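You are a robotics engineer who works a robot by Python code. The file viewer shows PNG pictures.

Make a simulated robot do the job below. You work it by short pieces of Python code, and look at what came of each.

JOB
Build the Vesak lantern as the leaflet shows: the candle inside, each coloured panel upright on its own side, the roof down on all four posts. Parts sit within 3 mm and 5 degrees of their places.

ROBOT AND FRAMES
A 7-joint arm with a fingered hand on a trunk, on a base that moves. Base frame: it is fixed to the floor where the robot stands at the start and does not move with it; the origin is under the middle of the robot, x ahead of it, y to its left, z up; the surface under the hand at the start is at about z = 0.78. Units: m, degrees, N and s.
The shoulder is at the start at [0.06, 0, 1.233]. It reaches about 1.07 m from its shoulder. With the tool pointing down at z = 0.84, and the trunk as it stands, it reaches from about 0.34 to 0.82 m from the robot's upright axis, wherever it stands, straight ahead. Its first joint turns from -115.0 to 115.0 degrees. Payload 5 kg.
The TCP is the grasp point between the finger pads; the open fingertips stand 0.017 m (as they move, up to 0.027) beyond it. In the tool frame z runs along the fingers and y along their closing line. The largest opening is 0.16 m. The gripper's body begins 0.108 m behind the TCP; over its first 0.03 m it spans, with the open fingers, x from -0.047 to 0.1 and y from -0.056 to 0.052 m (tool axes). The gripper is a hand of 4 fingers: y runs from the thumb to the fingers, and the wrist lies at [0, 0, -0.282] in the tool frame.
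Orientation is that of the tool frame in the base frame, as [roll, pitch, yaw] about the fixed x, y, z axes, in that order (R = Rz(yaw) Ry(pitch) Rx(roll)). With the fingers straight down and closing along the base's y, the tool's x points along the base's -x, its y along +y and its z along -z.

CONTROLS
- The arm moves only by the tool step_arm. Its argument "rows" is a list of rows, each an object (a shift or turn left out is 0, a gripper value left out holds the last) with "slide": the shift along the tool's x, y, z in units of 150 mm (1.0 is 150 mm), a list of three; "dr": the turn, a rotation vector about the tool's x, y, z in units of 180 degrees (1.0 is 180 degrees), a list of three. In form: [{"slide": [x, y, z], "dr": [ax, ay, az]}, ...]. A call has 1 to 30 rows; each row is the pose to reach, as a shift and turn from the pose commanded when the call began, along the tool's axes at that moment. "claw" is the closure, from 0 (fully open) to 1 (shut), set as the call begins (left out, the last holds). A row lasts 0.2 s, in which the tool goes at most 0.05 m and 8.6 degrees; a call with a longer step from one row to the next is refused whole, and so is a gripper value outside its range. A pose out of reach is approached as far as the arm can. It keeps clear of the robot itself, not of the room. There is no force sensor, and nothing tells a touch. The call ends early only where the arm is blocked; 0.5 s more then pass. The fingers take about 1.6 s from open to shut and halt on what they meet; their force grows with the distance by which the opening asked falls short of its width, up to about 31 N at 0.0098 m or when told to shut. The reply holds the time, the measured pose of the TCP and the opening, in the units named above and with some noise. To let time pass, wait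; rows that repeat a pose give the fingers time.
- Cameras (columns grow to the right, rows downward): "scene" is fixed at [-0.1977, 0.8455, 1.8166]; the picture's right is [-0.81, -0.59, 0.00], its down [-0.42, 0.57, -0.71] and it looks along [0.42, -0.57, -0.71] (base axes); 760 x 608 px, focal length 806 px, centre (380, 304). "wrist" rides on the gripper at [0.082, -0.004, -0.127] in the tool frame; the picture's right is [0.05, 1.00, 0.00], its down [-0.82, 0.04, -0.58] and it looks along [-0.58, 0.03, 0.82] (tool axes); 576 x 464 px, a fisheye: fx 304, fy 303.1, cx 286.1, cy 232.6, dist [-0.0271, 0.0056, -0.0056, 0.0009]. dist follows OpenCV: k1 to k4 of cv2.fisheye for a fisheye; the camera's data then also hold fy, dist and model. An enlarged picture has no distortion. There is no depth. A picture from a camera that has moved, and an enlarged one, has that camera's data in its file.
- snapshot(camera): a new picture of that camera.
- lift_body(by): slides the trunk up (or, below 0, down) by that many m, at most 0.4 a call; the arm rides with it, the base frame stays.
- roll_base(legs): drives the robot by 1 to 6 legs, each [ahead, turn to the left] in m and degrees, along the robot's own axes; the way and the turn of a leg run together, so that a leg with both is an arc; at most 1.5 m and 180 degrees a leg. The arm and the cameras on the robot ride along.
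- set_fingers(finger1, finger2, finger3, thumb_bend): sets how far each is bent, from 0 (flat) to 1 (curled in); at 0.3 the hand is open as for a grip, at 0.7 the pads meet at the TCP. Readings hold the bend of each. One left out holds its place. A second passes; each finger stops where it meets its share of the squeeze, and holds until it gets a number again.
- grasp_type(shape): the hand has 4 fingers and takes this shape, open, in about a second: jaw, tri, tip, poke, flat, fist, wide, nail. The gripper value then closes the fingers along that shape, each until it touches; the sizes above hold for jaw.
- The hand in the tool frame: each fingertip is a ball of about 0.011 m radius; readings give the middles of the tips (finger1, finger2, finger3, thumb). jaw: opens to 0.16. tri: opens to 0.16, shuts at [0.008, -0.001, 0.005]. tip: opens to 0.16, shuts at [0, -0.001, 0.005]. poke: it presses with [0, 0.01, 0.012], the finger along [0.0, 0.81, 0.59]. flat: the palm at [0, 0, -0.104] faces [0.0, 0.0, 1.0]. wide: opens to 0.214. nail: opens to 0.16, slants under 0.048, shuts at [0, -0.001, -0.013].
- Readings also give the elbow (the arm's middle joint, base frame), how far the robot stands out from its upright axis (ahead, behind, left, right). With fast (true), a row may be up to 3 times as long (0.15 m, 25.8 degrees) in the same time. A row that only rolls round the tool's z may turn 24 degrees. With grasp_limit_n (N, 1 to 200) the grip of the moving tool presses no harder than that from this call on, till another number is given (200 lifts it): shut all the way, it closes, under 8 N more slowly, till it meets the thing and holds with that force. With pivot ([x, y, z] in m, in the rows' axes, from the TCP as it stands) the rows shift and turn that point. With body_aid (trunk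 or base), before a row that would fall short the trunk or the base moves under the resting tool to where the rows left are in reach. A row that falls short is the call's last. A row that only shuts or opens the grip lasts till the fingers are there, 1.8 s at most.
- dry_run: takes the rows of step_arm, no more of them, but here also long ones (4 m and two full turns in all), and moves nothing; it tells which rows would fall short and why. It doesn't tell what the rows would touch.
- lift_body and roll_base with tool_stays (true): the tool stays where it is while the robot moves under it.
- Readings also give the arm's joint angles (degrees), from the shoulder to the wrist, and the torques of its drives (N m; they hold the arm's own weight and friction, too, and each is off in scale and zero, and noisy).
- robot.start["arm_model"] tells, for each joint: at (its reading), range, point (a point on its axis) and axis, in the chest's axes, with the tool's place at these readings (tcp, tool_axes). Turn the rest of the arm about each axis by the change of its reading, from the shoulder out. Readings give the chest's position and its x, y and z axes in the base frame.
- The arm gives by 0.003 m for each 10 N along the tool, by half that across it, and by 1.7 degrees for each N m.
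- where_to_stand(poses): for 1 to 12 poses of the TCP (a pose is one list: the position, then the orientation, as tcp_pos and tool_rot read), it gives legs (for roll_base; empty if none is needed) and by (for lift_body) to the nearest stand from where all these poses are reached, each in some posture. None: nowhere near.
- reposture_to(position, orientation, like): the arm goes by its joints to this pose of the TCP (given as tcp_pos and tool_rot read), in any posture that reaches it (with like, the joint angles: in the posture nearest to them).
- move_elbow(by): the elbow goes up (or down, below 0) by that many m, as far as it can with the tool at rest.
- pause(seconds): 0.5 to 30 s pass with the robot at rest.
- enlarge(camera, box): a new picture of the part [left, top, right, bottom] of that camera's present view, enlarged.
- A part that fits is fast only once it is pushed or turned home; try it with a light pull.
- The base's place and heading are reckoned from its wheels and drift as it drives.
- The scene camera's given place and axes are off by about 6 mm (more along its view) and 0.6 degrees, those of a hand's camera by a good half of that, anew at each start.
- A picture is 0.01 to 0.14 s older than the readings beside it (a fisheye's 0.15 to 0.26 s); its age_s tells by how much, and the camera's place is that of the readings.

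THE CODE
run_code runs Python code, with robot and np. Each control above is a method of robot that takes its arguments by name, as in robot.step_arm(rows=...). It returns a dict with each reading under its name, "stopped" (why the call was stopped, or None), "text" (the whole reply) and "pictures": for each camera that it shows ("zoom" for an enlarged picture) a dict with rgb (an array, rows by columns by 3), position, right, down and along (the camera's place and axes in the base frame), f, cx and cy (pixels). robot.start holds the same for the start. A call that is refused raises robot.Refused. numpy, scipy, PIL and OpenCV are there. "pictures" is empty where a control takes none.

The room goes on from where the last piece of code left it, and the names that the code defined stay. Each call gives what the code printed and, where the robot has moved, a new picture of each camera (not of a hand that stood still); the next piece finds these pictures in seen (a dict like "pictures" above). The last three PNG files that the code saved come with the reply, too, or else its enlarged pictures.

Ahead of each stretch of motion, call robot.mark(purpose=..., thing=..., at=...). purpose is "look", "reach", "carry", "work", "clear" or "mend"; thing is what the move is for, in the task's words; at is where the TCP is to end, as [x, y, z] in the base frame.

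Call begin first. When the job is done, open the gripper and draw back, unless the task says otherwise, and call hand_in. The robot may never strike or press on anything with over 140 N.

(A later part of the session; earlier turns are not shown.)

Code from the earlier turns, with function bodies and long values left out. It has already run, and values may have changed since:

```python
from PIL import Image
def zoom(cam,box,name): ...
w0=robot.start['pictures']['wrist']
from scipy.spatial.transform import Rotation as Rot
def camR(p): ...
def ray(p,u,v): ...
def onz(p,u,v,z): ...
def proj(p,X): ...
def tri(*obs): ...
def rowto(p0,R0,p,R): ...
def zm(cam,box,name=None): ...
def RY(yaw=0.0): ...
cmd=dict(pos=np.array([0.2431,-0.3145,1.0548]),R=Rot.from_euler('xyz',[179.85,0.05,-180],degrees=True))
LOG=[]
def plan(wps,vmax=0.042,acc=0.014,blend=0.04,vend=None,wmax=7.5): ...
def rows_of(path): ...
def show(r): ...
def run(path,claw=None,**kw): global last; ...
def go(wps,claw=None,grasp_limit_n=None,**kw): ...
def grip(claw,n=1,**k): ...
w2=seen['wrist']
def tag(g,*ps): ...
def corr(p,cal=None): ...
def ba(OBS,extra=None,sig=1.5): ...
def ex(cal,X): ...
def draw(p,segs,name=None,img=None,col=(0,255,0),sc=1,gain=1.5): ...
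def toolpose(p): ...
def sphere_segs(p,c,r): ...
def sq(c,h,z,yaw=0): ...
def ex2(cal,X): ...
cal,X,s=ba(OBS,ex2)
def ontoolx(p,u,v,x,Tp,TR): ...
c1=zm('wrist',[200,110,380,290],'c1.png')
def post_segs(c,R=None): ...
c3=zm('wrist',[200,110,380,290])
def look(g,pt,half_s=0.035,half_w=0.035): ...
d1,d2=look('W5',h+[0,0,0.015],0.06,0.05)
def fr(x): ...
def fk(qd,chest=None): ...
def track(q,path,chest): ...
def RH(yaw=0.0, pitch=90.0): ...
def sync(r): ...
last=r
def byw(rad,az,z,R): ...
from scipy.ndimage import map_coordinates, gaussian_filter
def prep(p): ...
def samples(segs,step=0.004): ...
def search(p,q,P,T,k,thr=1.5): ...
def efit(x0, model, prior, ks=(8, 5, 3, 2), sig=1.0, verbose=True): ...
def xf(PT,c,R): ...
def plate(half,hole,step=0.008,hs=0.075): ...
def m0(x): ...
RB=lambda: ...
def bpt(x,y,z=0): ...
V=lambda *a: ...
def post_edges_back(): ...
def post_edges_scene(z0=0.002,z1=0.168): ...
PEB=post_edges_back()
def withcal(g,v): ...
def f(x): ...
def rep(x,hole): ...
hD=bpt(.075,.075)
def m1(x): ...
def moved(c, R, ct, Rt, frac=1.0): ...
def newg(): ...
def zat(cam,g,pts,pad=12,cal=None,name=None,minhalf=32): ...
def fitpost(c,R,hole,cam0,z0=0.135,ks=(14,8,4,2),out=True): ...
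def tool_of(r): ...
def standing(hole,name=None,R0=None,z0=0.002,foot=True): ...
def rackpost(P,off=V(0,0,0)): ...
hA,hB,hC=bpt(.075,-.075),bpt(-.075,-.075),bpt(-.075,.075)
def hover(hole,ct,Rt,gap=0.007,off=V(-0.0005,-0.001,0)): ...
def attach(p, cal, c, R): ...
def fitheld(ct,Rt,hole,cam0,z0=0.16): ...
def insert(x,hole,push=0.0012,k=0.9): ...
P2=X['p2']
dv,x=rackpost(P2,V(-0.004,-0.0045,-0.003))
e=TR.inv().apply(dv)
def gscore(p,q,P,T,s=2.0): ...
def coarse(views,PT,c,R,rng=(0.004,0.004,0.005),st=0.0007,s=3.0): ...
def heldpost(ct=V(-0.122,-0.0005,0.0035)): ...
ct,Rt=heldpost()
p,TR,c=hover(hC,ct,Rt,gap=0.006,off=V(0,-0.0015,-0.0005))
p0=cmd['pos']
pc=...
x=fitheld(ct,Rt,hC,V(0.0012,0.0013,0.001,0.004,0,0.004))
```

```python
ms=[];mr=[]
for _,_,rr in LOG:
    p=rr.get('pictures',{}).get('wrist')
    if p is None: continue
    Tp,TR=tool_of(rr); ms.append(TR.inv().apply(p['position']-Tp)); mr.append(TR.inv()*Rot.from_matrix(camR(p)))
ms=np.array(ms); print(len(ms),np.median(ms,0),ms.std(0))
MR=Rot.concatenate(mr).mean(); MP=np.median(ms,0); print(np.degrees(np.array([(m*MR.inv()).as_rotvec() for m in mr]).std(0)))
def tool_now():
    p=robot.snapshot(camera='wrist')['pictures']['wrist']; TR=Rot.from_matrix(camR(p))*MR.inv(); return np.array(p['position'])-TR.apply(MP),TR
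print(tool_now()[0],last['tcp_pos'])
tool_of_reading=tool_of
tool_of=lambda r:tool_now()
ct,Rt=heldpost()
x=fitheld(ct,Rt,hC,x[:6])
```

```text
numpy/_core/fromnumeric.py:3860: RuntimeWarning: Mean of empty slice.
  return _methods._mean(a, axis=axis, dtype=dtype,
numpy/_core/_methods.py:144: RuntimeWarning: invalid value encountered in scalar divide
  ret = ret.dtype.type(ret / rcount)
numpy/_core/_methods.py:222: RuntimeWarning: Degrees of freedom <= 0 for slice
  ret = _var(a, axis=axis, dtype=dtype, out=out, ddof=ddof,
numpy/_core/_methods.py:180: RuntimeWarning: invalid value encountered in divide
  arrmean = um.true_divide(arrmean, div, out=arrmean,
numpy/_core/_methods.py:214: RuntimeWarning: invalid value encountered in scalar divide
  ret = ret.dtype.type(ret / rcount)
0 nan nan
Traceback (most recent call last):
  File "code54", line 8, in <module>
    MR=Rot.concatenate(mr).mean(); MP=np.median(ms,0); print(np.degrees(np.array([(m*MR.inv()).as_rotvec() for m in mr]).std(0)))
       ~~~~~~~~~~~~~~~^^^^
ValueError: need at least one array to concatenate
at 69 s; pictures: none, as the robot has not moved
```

```python
ms=[];mr=[]
wn=robot.snapshot(camera='wrist')['pictures']['wrist']
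for rr,p in [(robot.start,w0),(LOG[0][2],w2),(LOG[1][2],c1),(LOG[2][2],c3),(LOG[3][2],d2),(last,wn)]:
    Tp,TR=tool_of(rr); ms.append(TR.inv().apply(p['position']-Tp)); mr.append(TR.inv()*Rot.from_matrix(camR(p)))
ms=np.array(ms); print(ms)
MR=Rot.concatenate(mr).mean(); MP=np.median(ms,0); print(np.degrees(np.array([(m*MR.inv()).as_rotvec() for m in mr])).round(2))
def tool_now():
    p=robot.snapshot(camera='wrist')['pictures']['wrist']; TR=Rot.from_matrix(camR(p))*MR.inv(); return np.array(p['position'])-TR.apply(MP),TR
print(tool_now()[0],last['tcp_pos'])
tool_of_reading=tool_of
tool_of=lambda r:tool_now()
ct,Rt=heldpost()
x=fitheld(ct,Rt,hC,x[:6])
```

```text
[[ 0.0806 -0.0047 -0.1286]
 [ 0.0825 -0.0044 -0.1273]
 [ 0.0813 -0.0047 -0.1269]
 [ 0.0817 -0.0054 -0.1273]
 [ 0.0822 -0.0048 -0.127 ]
 [ 0.0822 -0.0034 -0.1265]]
[[-0.01  0.02 -0.03]
 [ 0.17 -0.04  0.  ]
 [-0.03  0.01  0.02]
 [-0.08  0.04  0.04]
 [-0.03 -0.12 -0.13]
 [-0.02  0.08  0.1 ]]
[0.1797 0.4241 0.9502] [0.179, 0.4253, 0.9498]
  view W26 n 47 / 138 med|e| 0.33 in1px 0.85
  view W26 n 48 / 138 med|e| 0.11 in1px 1.0
held: foot in tool [-0.122   0.0009  0.0032] rot dev [-0.61  0.35  2.07]
  view W27 n 46 / 216 med|e| 0.34 in1px 0.93
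  view W27 n 89 / 216 med|e| 0.24 in1px 0.9
  view S n 38 / 44 med|e| 0.19 in1px 0.95
  view W27 n 47 / 138 med|e| 0.22 in1px 0.79
  view W27 n 38 / 138 med|e| 0.1 in1px 1.0
cam corr mm [ 1.51 -0.08  1.06] deg [0.2  0.04 0.19] | post [0.1855 0.4253 0.8291] rot [ 0.17 -0.12  0.85] | tip-hole mm [ 2.1  -1.91  9.44]
  shift in grip mm [-0. -0. -0.] [-0.    0.08  0.01]
at 69 s; pictures: o2.png, o1.png
```

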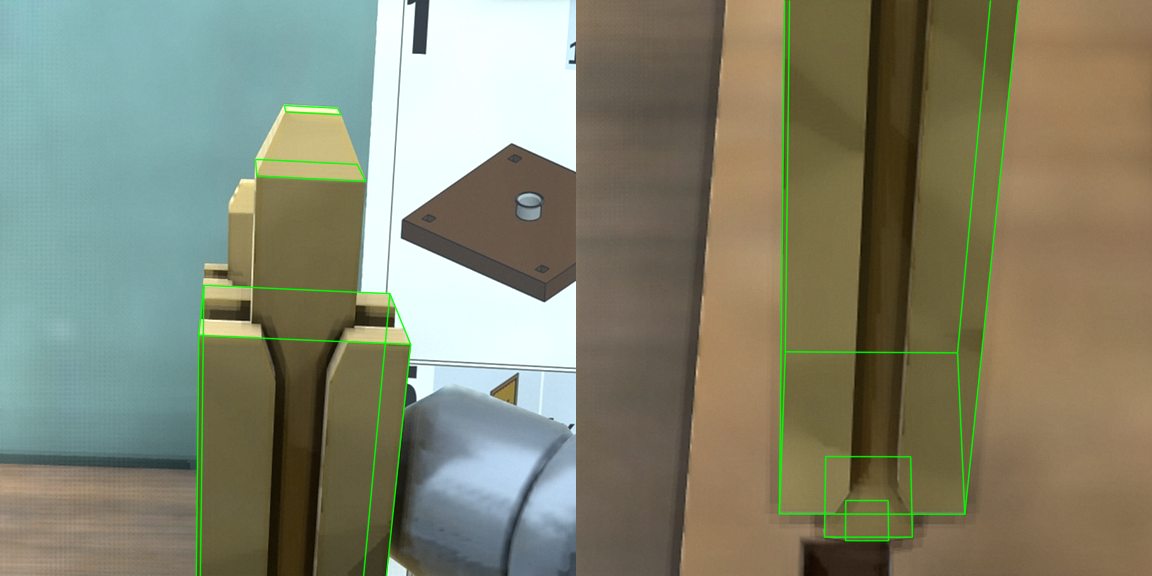

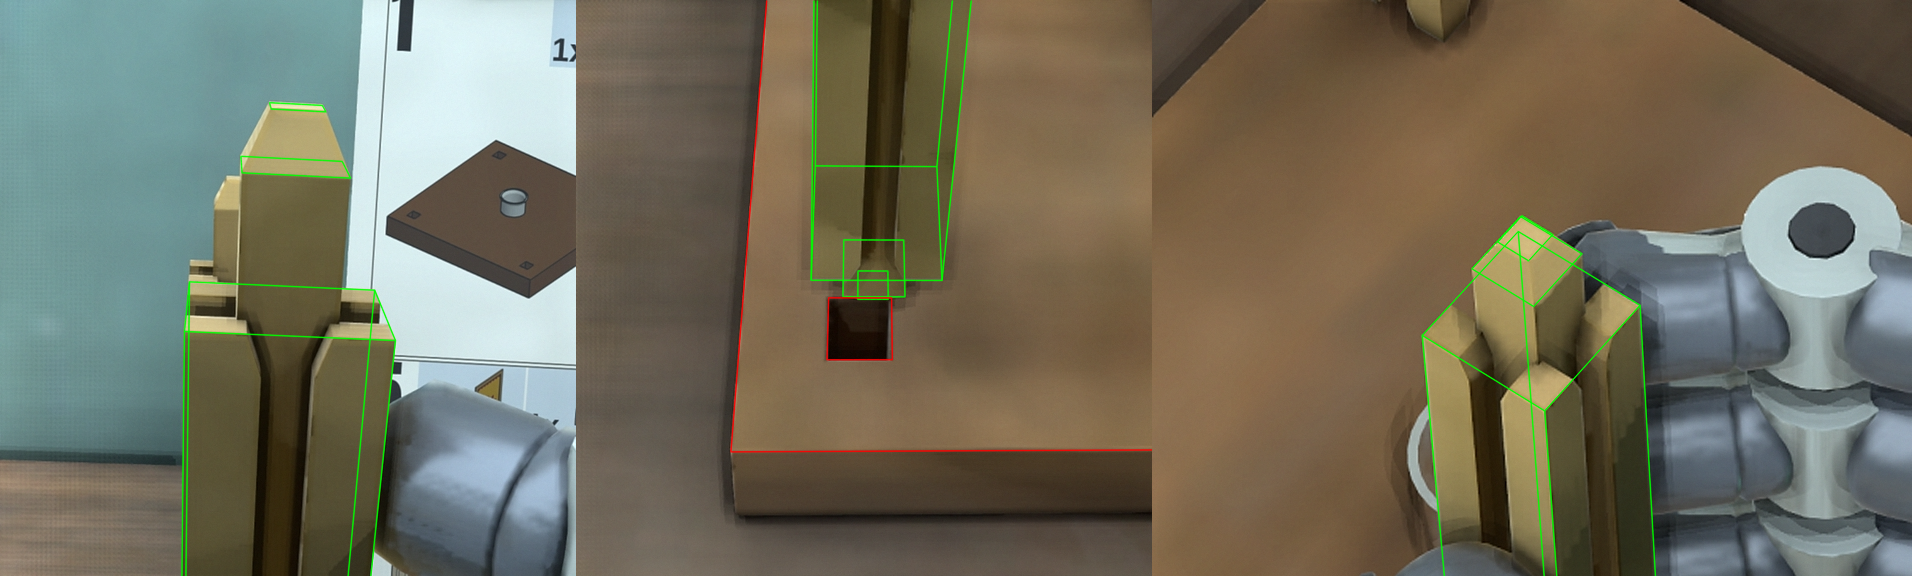

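```python
t0=last['joint torques']
r=insert(x,hC,push=0.0018); print(t0,r['joint torques'],r['fingertips'])
ct,Rt=heldpost(ct)
x=fitheld(ct,Rt,hC,x[:6])
```

```text
t 70.2 tcp [0.1779, 0.4294, 0.9226] [-33.8, -89.1, -147.6] w 0.0137 stop None | cmd [0.1781 0.428  0.9198] q [-26.9, 57.7, 38.7, 107.2, 84.5, -123.3, 96.2]
[0.87, -21.14, 8.12, -8.46, -1.0, -1.33, 0.06] [-0.11, -16.81, 6.62, -6.36, -0.02, 0.01, 0.04] [[0.0294, 0.0176, 0.0071], [0.0, 0.0192, 0.0072], [-0.03, 0.0194, 0.0062], [-0.0002, -0.0185, 0.0042]]
  view W28 n 35 / 138 med|e| 0.43 in1px 0.74
  view W28 n 36 / 138 med|e| 0.57 in1px 0.75
held: foot in tool [-0.1217  0.0011  0.0017] rot dev [-0.26  0.64  1.14]
  view W29 n 23 / 216 med|e| 0.21 in1px 1.0
  view W29 n 80 / 216 med|e| 0.23 in1px 0.9
  view S n 39 / 44 med|e| 0.43 in1px 0.87
  view W29 n 35 / 138 med|e| 0.61 in1px 0.77
  view W29 n 36 / 138 med|e| 0.88 in1px 0.61
cam corr mm [ 1.5  -0.98 -0.13] deg [-0.09  0.14  0.38] | post [0.1837 0.4274 0.801 ] rot [0.28 0.17 0.05] | tip-hole mm [  0.21   0.24 -18.67]
  shift in grip mm [ 0.  -0.1 -0.1] [-0.01  0.13 -0.07]
at 70 s; pictures: scene, wrist, o2.png, o1.png
```

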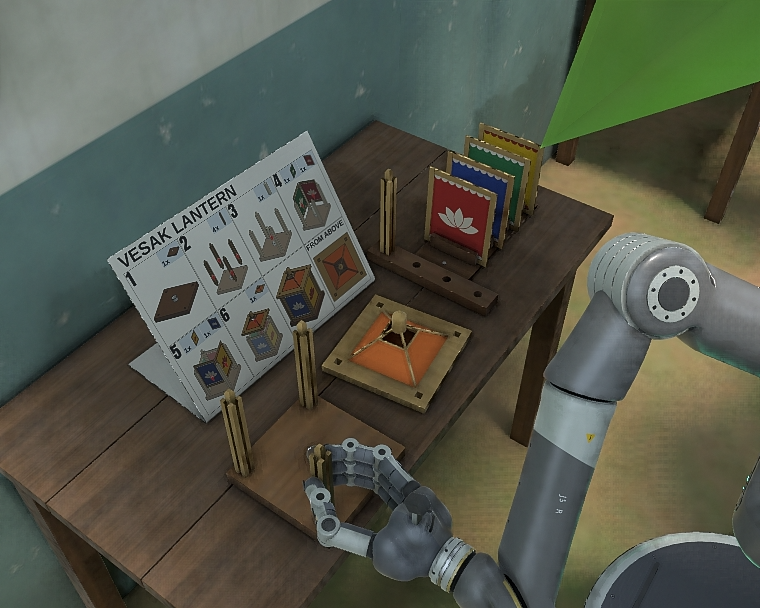

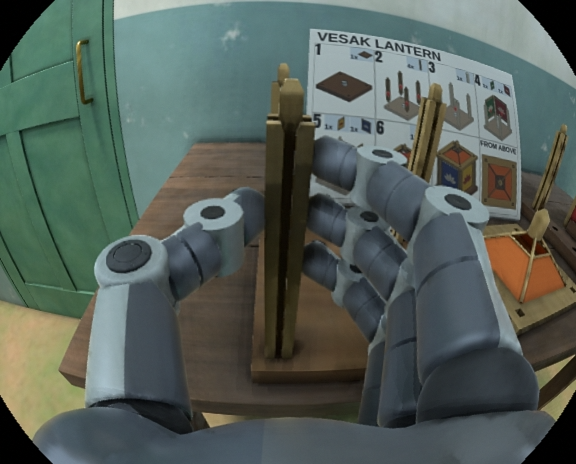

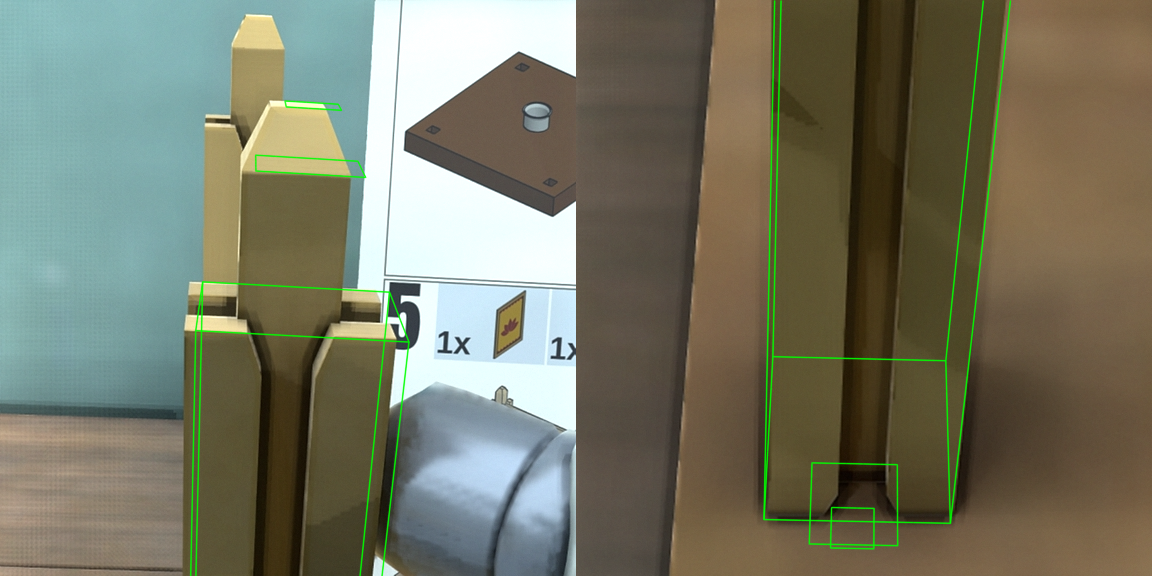

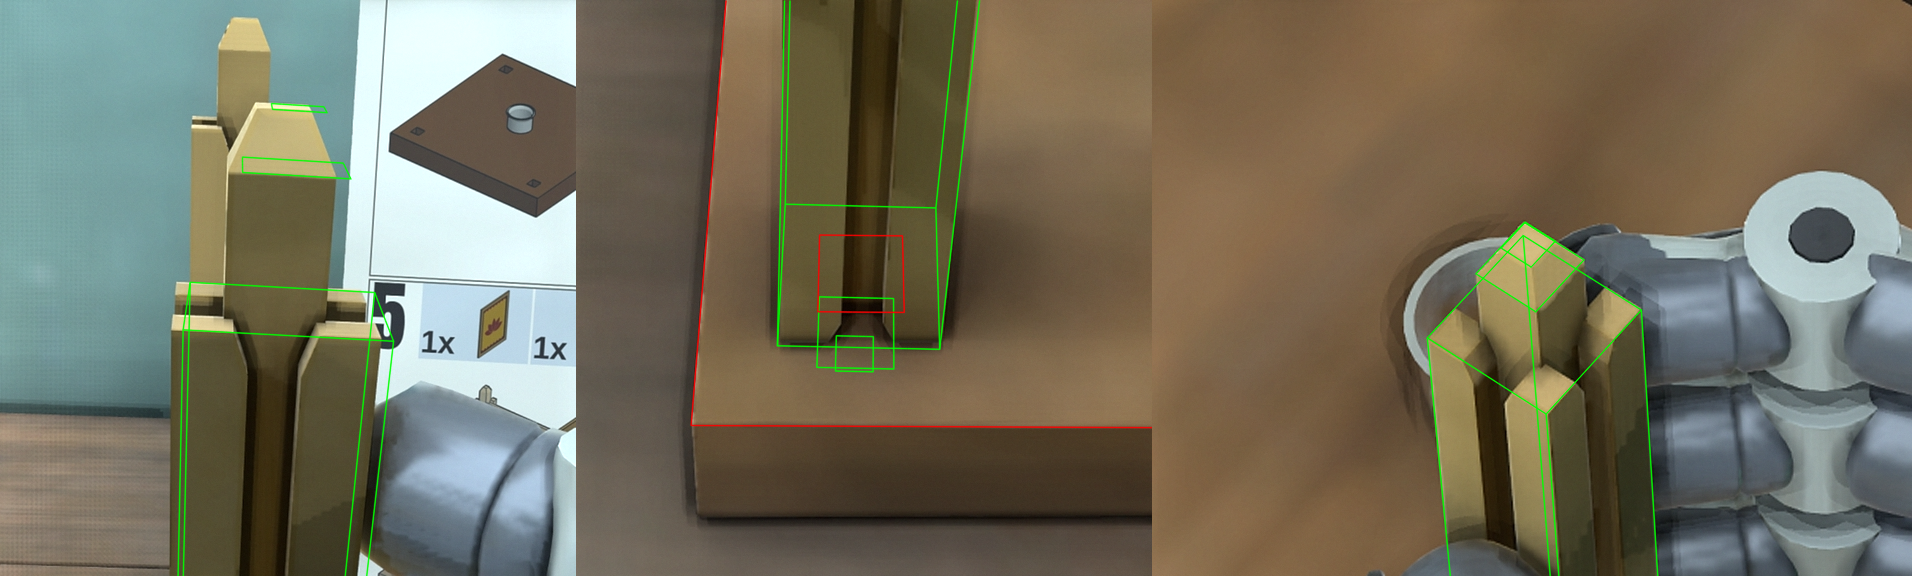

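```python
robot.mark(purpose='clear',thing='third post',at=[0.125,0.428,0.93])
r=grip(0.72)
p0=cmd['pos'].copy(); P1=X['p1']
pre=V(P1[0]-0.05,P1[1]-0.004,0.925)
pc=plan([(p0+[-0.06,0,0.01],),([0.13,0.30,0.95],RH(0.6)),([0.25,0.09,0.965],),([0.29,pre[1],0.932],),(pre,)],blend=[0.025,0.06,0.08,0.05])
print([(q.round(3).tolist()) for q,_ in pc])
d=robot.dry_run(rows=rows_of(pc))['text'].split('\n')[0]; print(d)
def rackpost(P,off=V(-0.004,-0.004,-0.003)):
    g=newg(); c=V(P[0],P[1],0.804)+off
    A=zat('wrist',g,[c+[0,0,.188],c+[0,0,.13]],18); B=zat('wrist',g,[c,c+[0,0,.06]],18)
    R1=Rot.from_euler('xyz',[-0.5,-0.1,0.2],degrees=True); c=coarse([A,B],PEB,c,R1,(0.003,0.005,0.003))
    x0=np.r_[c,R1.as_rotvec()]
    def m(x):
        Pp=xf(PEB,x[:3],Rot.from_rotvec(x[3:])); return [(p,corr(p),*Pp) for p in (A,B)]
    x,sd=efit(x0,m,lambda x:(x-x0)/[.004,.004,.002,.01,.005,.03],ks=(10,6,3,2))
    R=Rot.from_rotvec(x[3:]); Tp,TR=tool_of(last); mid=x[:3]+R.apply([0,0,0.121])
    print('post',x[:3],'rot',np.degrees(x[3:]).round(2),'at grip height',mid,'in tool',TR.inv().apply(mid-Tp))
    sg=post_segs(x[:3],R); Image.fromarray(np.hstack([draw(A,sg),draw(B,sg)])).save('o1.png')
    return mid-Tp,x
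if d.startswith('every'):
    robot.mark(purpose='reach',thing='fourth post',at=[P1[0]-0.008,pre[1],0.925])
    r=run(pc)
    xC=standing(hC,'o2.png')
    dv,x=rackpost(P1)
```

```text
t 71.5 tcp [0.1773, 0.4281, 0.9196] [-48.0, -89.4, -133.5] w 0.0426 stop None | cmd [0.1781 0.428  0.9198] q [-26.9, 57.9, 38.6, 107.3, 84.6, -123.2, 96.3]
[[0.171, 0.428, 0.921], [0.151, 0.428, 0.924], [0.122, 0.417, 0.931], [0.123, 0.377, 0.938], [0.128, 0.336, 0.944], [0.138, 0.297, 0.949], [0.154, 0.259, 0.953], [0.174, 0.224, 0.955], [0.194, 0.188, 0.958], [0.214, 0.152, 0.96], [0.233, 0.116, 0.961], [0.248, 0.078, 0.96], [0.261, 0.039, 0.955], [0.27, -0.001, 0.948], [0.279, -0.04, 0.941], [0.296, -0.076, 0.934], [0.333, -0.091, 0.929], [0.367, -0.091, 0.927], [0.388, -0.091, 0.925], [0.395, -0.091, 0.925]]
every row is in reach
t 76.1 tcp [0.3948, -0.092, 0.924] [-122.4, -89.7, -57.2] w 0.0426 stop None | cmd [ 0.3951 -0.0908  0.925 ] q [19.6, 47.3, 10.4, 110.8, 8.1, -78.4, 110.3]
  view S n 176 / 188 med|e| 0.11 in1px 0.97
foot-hole mm [0.1 0.1 0.1] rot [-0.1   0.12  2.29] top off mm [0.4 0.4]
  view W30 n 62 / 138 med|e| 0.2 in1px 0.98
  view W30 n 51 / 138 med|e| 0.41 in1px 1.0
post [ 0.4395 -0.0906  0.8024] rot [-0.51 -0.23  0.15] at grip height [ 0.439  -0.0896  0.9234] in tool [-0.0002 -0.0031  0.045 ]
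at 76 s; pictures: scene, wrist, o2.png, o1.png
```

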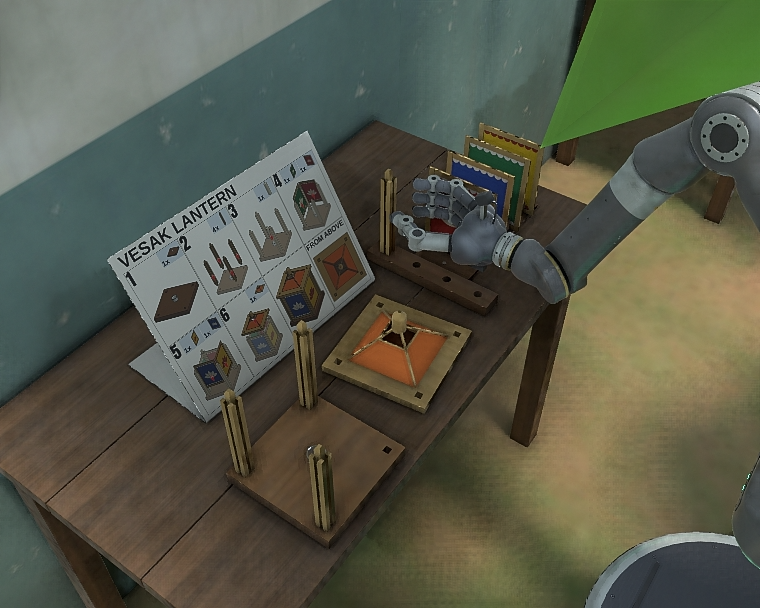

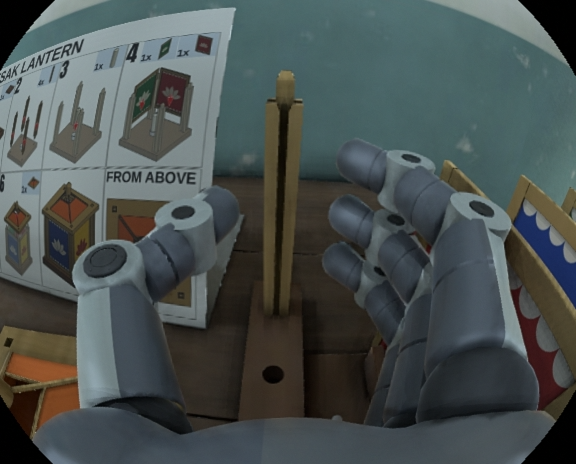

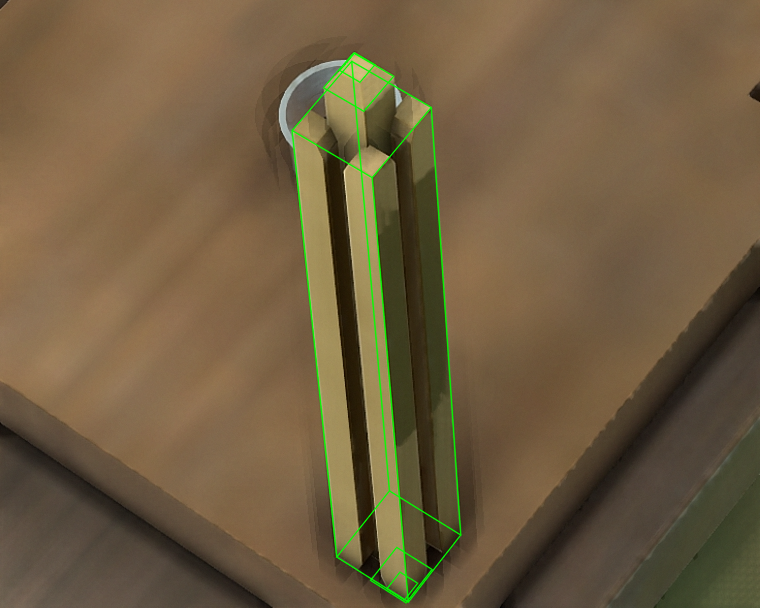

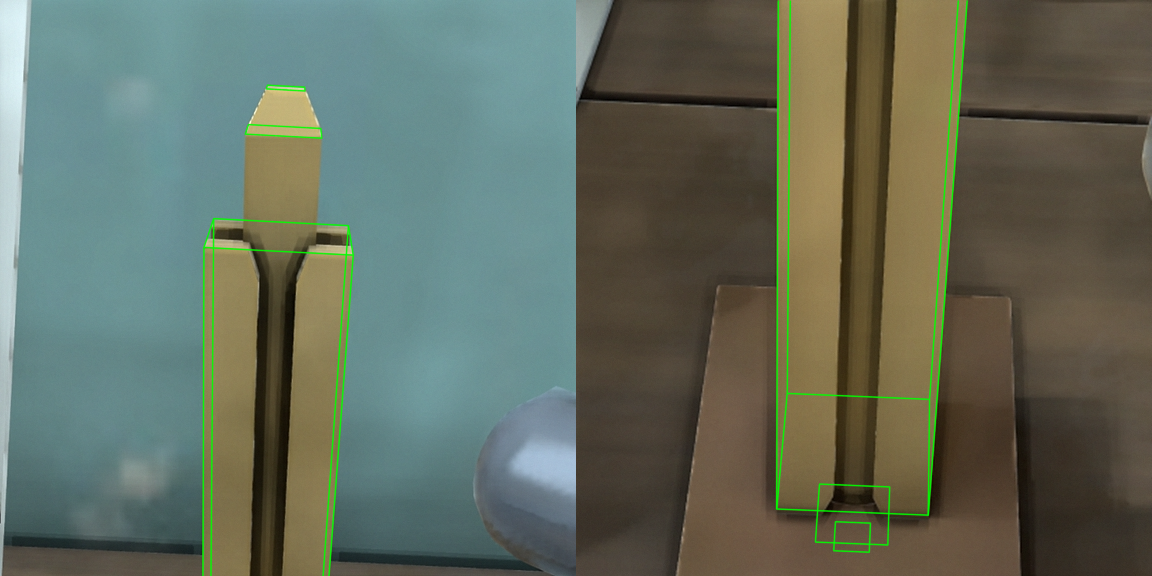

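```python
Tp,TR=tool_of(last); e=TR.inv().apply(dv)
g=cmd['pos']+TR.apply([0,e[1]+0.001,e[2]-0.0045])
r=go([(g,)],acc=0.01)
r=grip(1.0,n=1,grasp_limit_n=11); print(r['fingertips'])
assert r['gripper_width']>0.011
robot.mark(purpose='carry',thing='fourth post',at=[0.182,0.276,0.922])
ct,Rt=heldpost()
p,TR,c=hover(hB,ct,Rt,gap=0.005,off=V(-0.001,-0.0005,-0.001)); p0=cmd['pos']
pc=plan([([p0[0],p0[1],0.965],),([p0[0]-0.02,p0[1]+0.005,1.055],),([0.215,0.16,1.05],TR),([p[0],p[1]-0.003,1.01],TR),(p,)],blend=[0.01,0.06,0.1,0.04],vend=(0.012,0.01))
print([(q.round(3).tolist()) for q,_ in pc])
d=robot.dry_run(rows=rows_of(pc))['text'].split('\n')[0]; print(d)
assert d.startswith('every')
r=run(pc)
ct,Rt=heldpost(ct)
x=fitheld(ct,Rt,hB,V(0.0015,0.0005,0.001,0.004,0,0.004))
```

```text
t 77.4 tcp [0.4347, -0.089, 0.9241] [-121.2, -89.7, -58.5] w 0.0426 stop None | cmd [ 0.4356 -0.0884  0.9249] q [17.1, 50.0, 9.1, 103.2, 7.1, -73.0, 109.7]
t 79.2 tcp [0.4348, -0.0885, 0.9238] [-121.0, -89.7, -58.6] w 0.0163 stop None | cmd [ 0.4356 -0.0884  0.9249] q [17.0, 50.1, 9.1, 103.2, 7.2, -73.0, 109.6]
[[0.0298, 0.0174, 0.0064], [-0.0004, 0.0181, 0.0057], [-0.0304, 0.0179, 0.0064], [0.0008, -0.0203, 0.0041]]
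  view W31 n 50 / 138 med|e| 0.19 in1px 0.94
  view W31 n 47 / 138 med|e| 0.24 in1px 0.98
held: foot in tool [-0.1218  0.0007  0.0031] rot dev [-0.85  0.19  1.37]
[[0.436, -0.088, 0.932], [0.436, -0.088, 0.953], [0.431, -0.087, 0.987], [0.42, -0.083, 1.027], [0.397, -0.06, 1.051], [0.371, -0.029, 1.054], [0.345, 0.003, 1.053], [0.318, 0.035, 1.053], [0.292, 0.067, 1.052], [0.266, 0.099, 1.051], [0.241, 0.132, 1.048], [0.22, 0.167, 1.043], [0.202, 0.203, 1.034], [0.191, 0.241, 1.021], [0.182, 0.27, 0.996], [0.181, 0.275, 0.968], [0.181, 0.275, 0.953], [0.181, 0.276, 0.945]]
every row is in reach
t 83.3 tcp [0.1798, 0.2761, 0.9466] [-90.2, -89.0, -90.4] w 0.0157 stop None | cmd [0.1809 0.2757 0.9454] q [-23.3, 40.2, 24.1, 129.9, 76.8, -110.8, 107.5]
  view W32 n 46 / 138 med|e| 0.2 in1px 0.87
  view W32 n 46 / 138 med|e| 0.51 in1px 0.98
held: foot in tool [-0.1219  0.0011  0.0031] rot dev [-1.12  0.32  1.45]
  view W33 n 39 / 216 med|e| 0.47 in1px 0.67
  view W33 n 82 / 216 med|e| 0.34 in1px 0.72
  view S n 32 / 44 med|e| 0.32 in1px 0.97
  view W33 n 48 / 138 med|e| 0.09 in1px 0.88
  view W33 n 38 / 138 med|e| 0.66 in1px 1.0
cam corr mm [2.09 0.29 0.49] deg [ 0.16 -0.06  0.42] | post [0.1872 0.2777 0.8255] rot [0.2  0.26 0.96] | tip-hole mm [1.66 0.5  5.81]
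  shift in grip mm [-0.4 -0.   0.1] [-0.    0.05 -0.19]
at 83 s; pictures: scene, wrist, o2.png, o1.png
```

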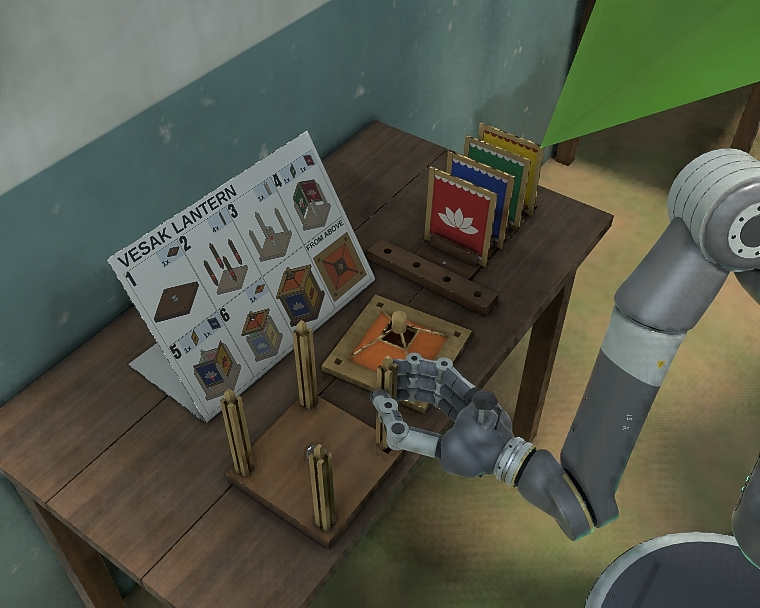

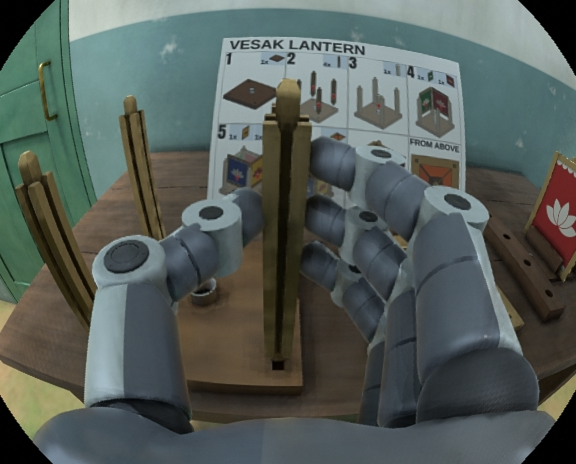

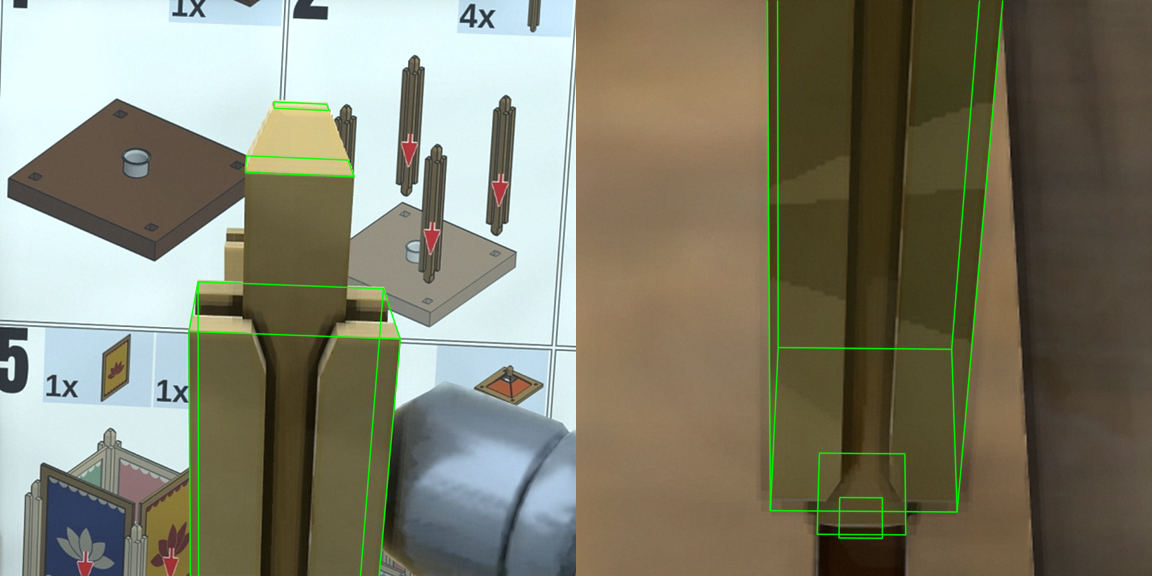

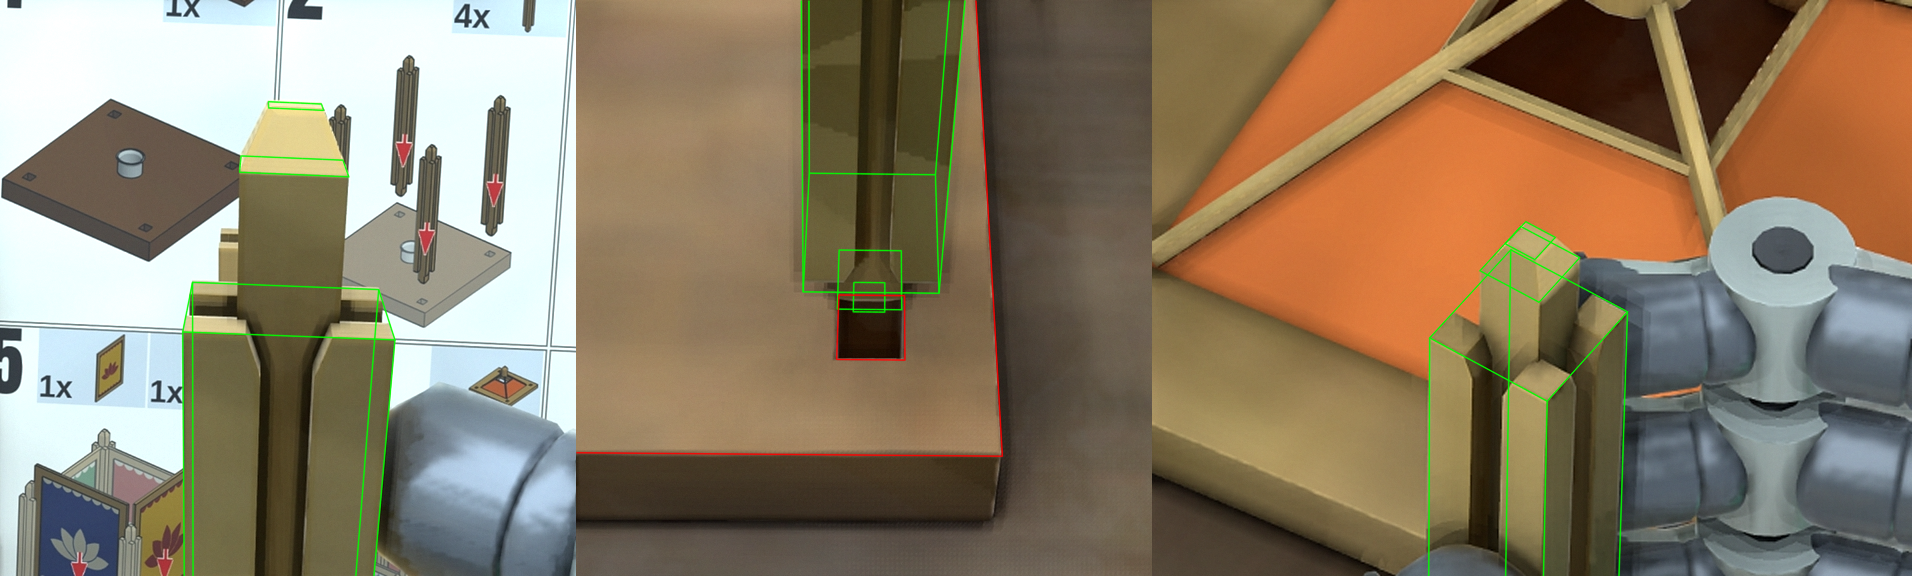

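```python
Tp,TR=tool_now(); c=Tp+TR.apply(ct); R=TR*Rt
top=c+R.apply([0,0,0.17]); R2=Rot.from_euler('y',-0.7,degrees=True)*R; c2_=top-R2.apply([0,0,0.17])
ct,Rt=TR.inv().apply(c2_-Tp),TR.inv()*R2
x=fitheld(ct,Rt,hB,x[:6])
k1=zat('scene',None,[hB,hB+[0,0,0.04]],15); draw(k1,post_segs(x[6:9],Rot.from_rotvec(x[9:12]))+sq(hB,0.0054,hB[2],0.77),'o2.png')
```

```text
view W34 n 42 / 216 med|e| 0.38 in1px 0.69
  view W34 n 77 / 216 med|e| 0.35 in1px 0.75
  view S n 37 / 44 med|e| 0.23 in1px 0.86
  view W34 n 49 / 138 med|e| 0.19 in1px 0.88
  view W34 n 39 / 138 med|e| 0.07 in1px 0.77
cam corr mm [2.14 0.46 0.52] deg [ 0.15 -0.05  0.37] | post [0.1889 0.2777 0.8256] rot [ 0.17 -0.3   1.  ] | tip-hole mm [3.49 0.49 5.93]
  shift in grip mm [-0.9 -0.   0.2] [-0.02  0.17 -0.1 ]
at 83 s; pictures: o1.png, o2.png
```

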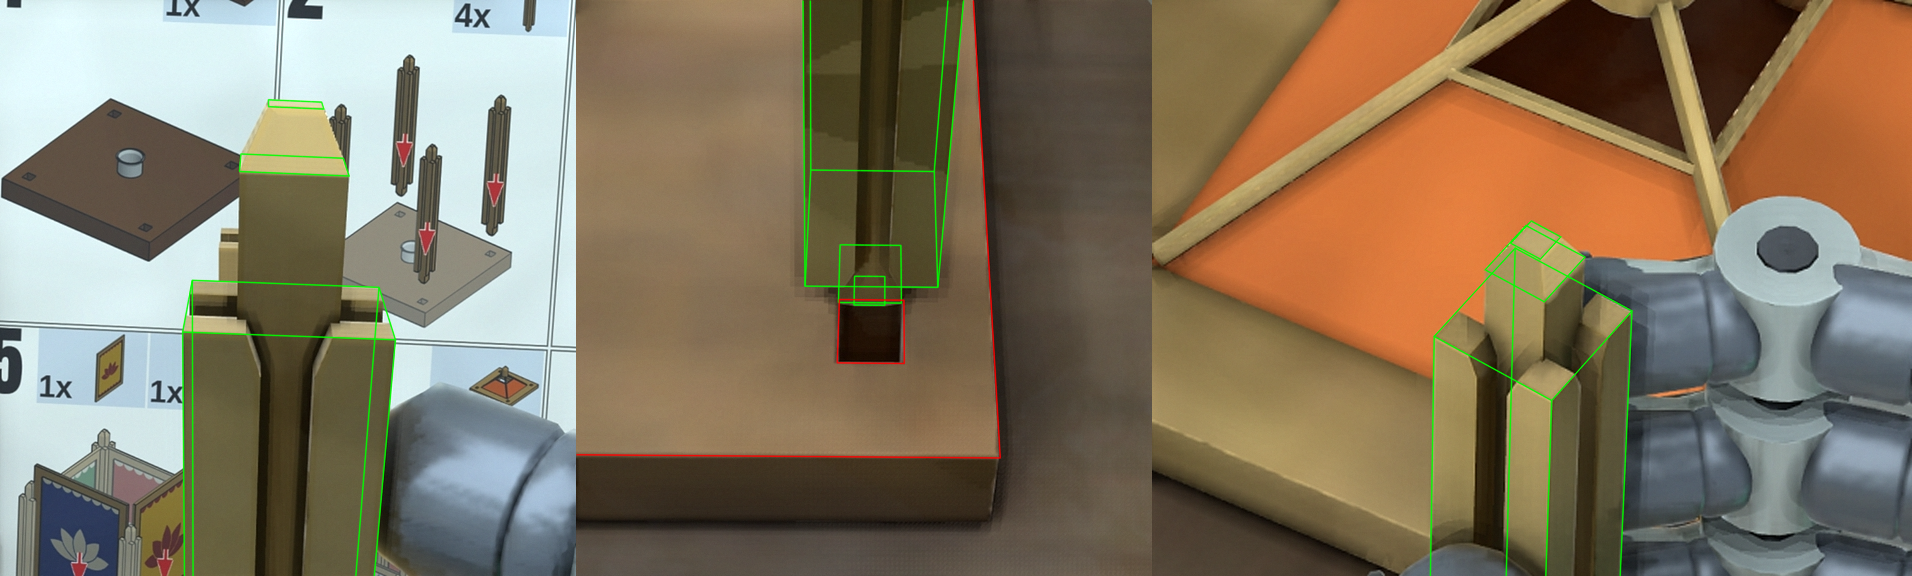

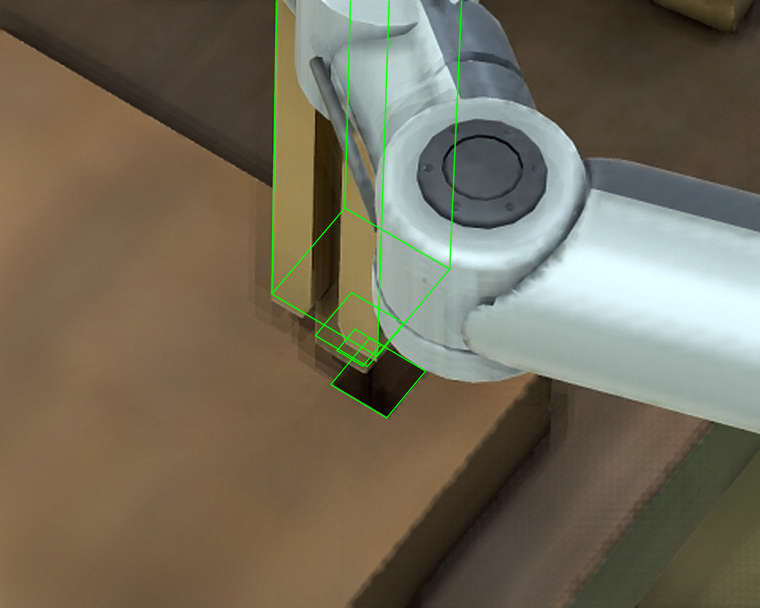

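```python
t0=last['joint torques']
r=insert(x,hB,push=0.0015,k=0.88); print(t0,r['joint torques'],r['fingertips'])
k1=zat('scene',None,[hB,hB+[0,0,0.19]],15); draw(k1,post_segs(hB,RB()),'o2.png')
k2=zat('wrist',newg(),[hB,hB+[0,0,0.04]],25,name='o1.png')
```

```text
t 85.2 tcp [0.1771, 0.2763, 0.9221] [-90.5, -89.1, -90.4] w 0.0156 stop None | cmd [0.1784 0.2756 0.92  ] q [-24.9, 43.9, 22.5, 129.2, 78.4, -114.3, 111.1]
[0.68, -18.16, 3.1, -7.1, -0.64, -1.36, 0.07] [0.07, -15.76, 2.27, -5.62, -0.06, -0.51, 0.0] [[0.0298, 0.0174, 0.0064], [-0.0004, 0.0181, 0.0057], [-0.0304, 0.0179, 0.0064], [0.0002, -0.0194, 0.0045]]
at 85 s; pictures: scene, wrist, o2.png, o1.png
```

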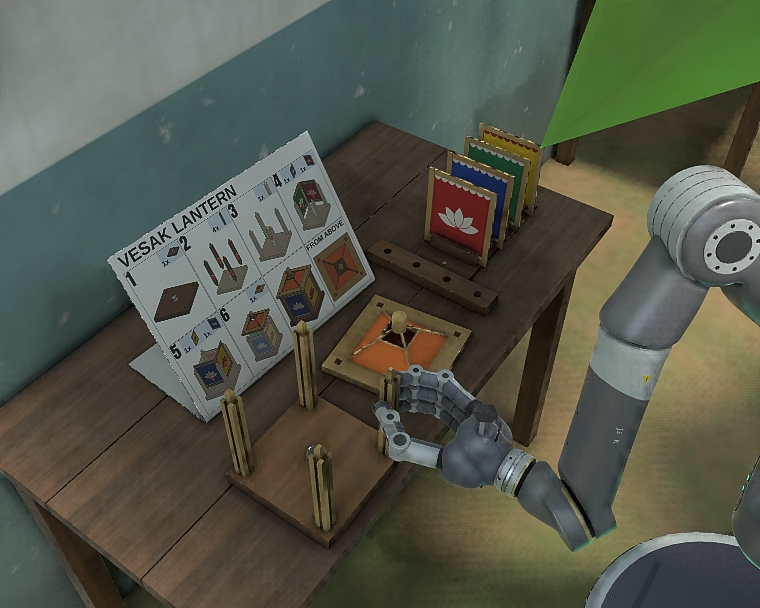

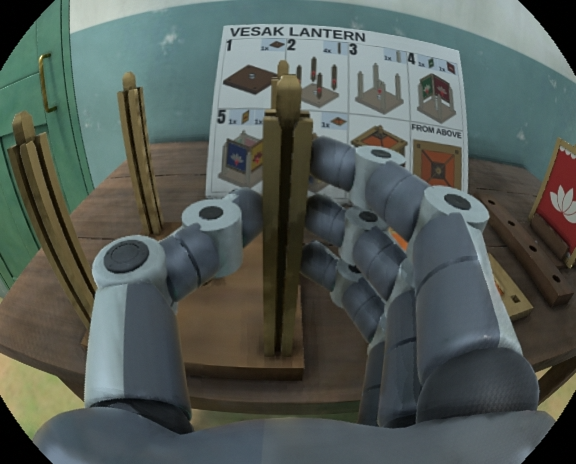

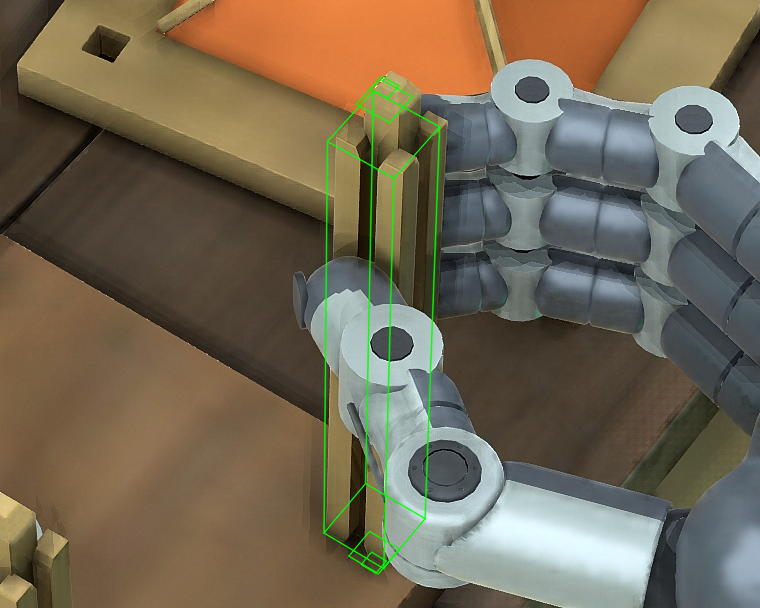

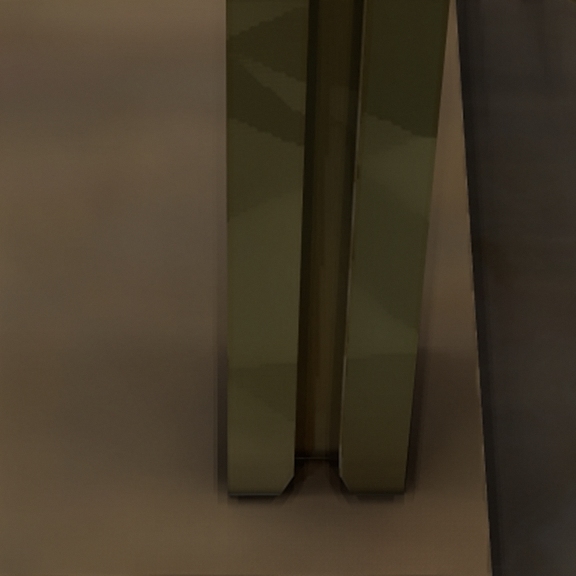

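```python
robot.mark(purpose='clear',thing='fourth post',at=[0.125,0.275,1.09])
r=grip(0.72)
p0=cmd['pos'].copy()
pc=plan([(p0+[-0.055,0,0.008],),([0.125,0.275,1.09],RH(0))],blend=[0.03])
d=robot.dry_run(rows=rows_of(pc))['text'].split('\n')[0]; print(d); assert d.startswith('every')
r=run(pc)
XP={}
for n,h in dict(A=hA,B=hB,C=hC,D=hD).items(): XP[n]=standing(h)
```

```text
t 86.5 tcp [0.1785, 0.2761, 0.9192] [-104.5, -89.0, -76.6] w 0.044 stop None | cmd [0.1784 0.2756 0.92  ] q [-24.9, 44.0, 22.5, 129.2, 78.4, -114.2, 111.0]
every row is in reach
t 88.5 tcp [0.124, 0.2745, 1.0898] [-42.8, -89.8, -137.5] w 0.0441 stop None | cmd [0.125 0.275 1.09 ] q [-19.4, 13.7, 34.4, 137.7, 82.0, -92.8, 88.3]
  view S n 186 / 188 med|e| 0.17 in1px 0.99
foot-hole mm [-0.1 -0.1  0.8] rot [-0.1   0.09  0.97] top off mm [0.1 0.2]
  view S n 181 / 188 med|e| 0.15 in1px 0.95
foot-hole mm [-0.3 -0.2  0.3] rot [-0.06  0.14  1.7 ] top off mm [ 0.1 -0. ]
  view S n 178 / 188 med|e| 0.11 in1px 0.96
foot-hole mm [0.1 0.1 0.1] rot [-0.1   0.13  2.29] top off mm [0.4 0.4]
  view S n 176 / 188 med|e| 0.23 in1px 0.98
foot-hole mm [0.  0.2 0.4] rot [-0.1   0.09  1.16] top off mm [0.3 0.5]
at 89 s; pictures: scene, wrist, 369_zoom.png, 371_zoom.png, 373_zoom.png
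```

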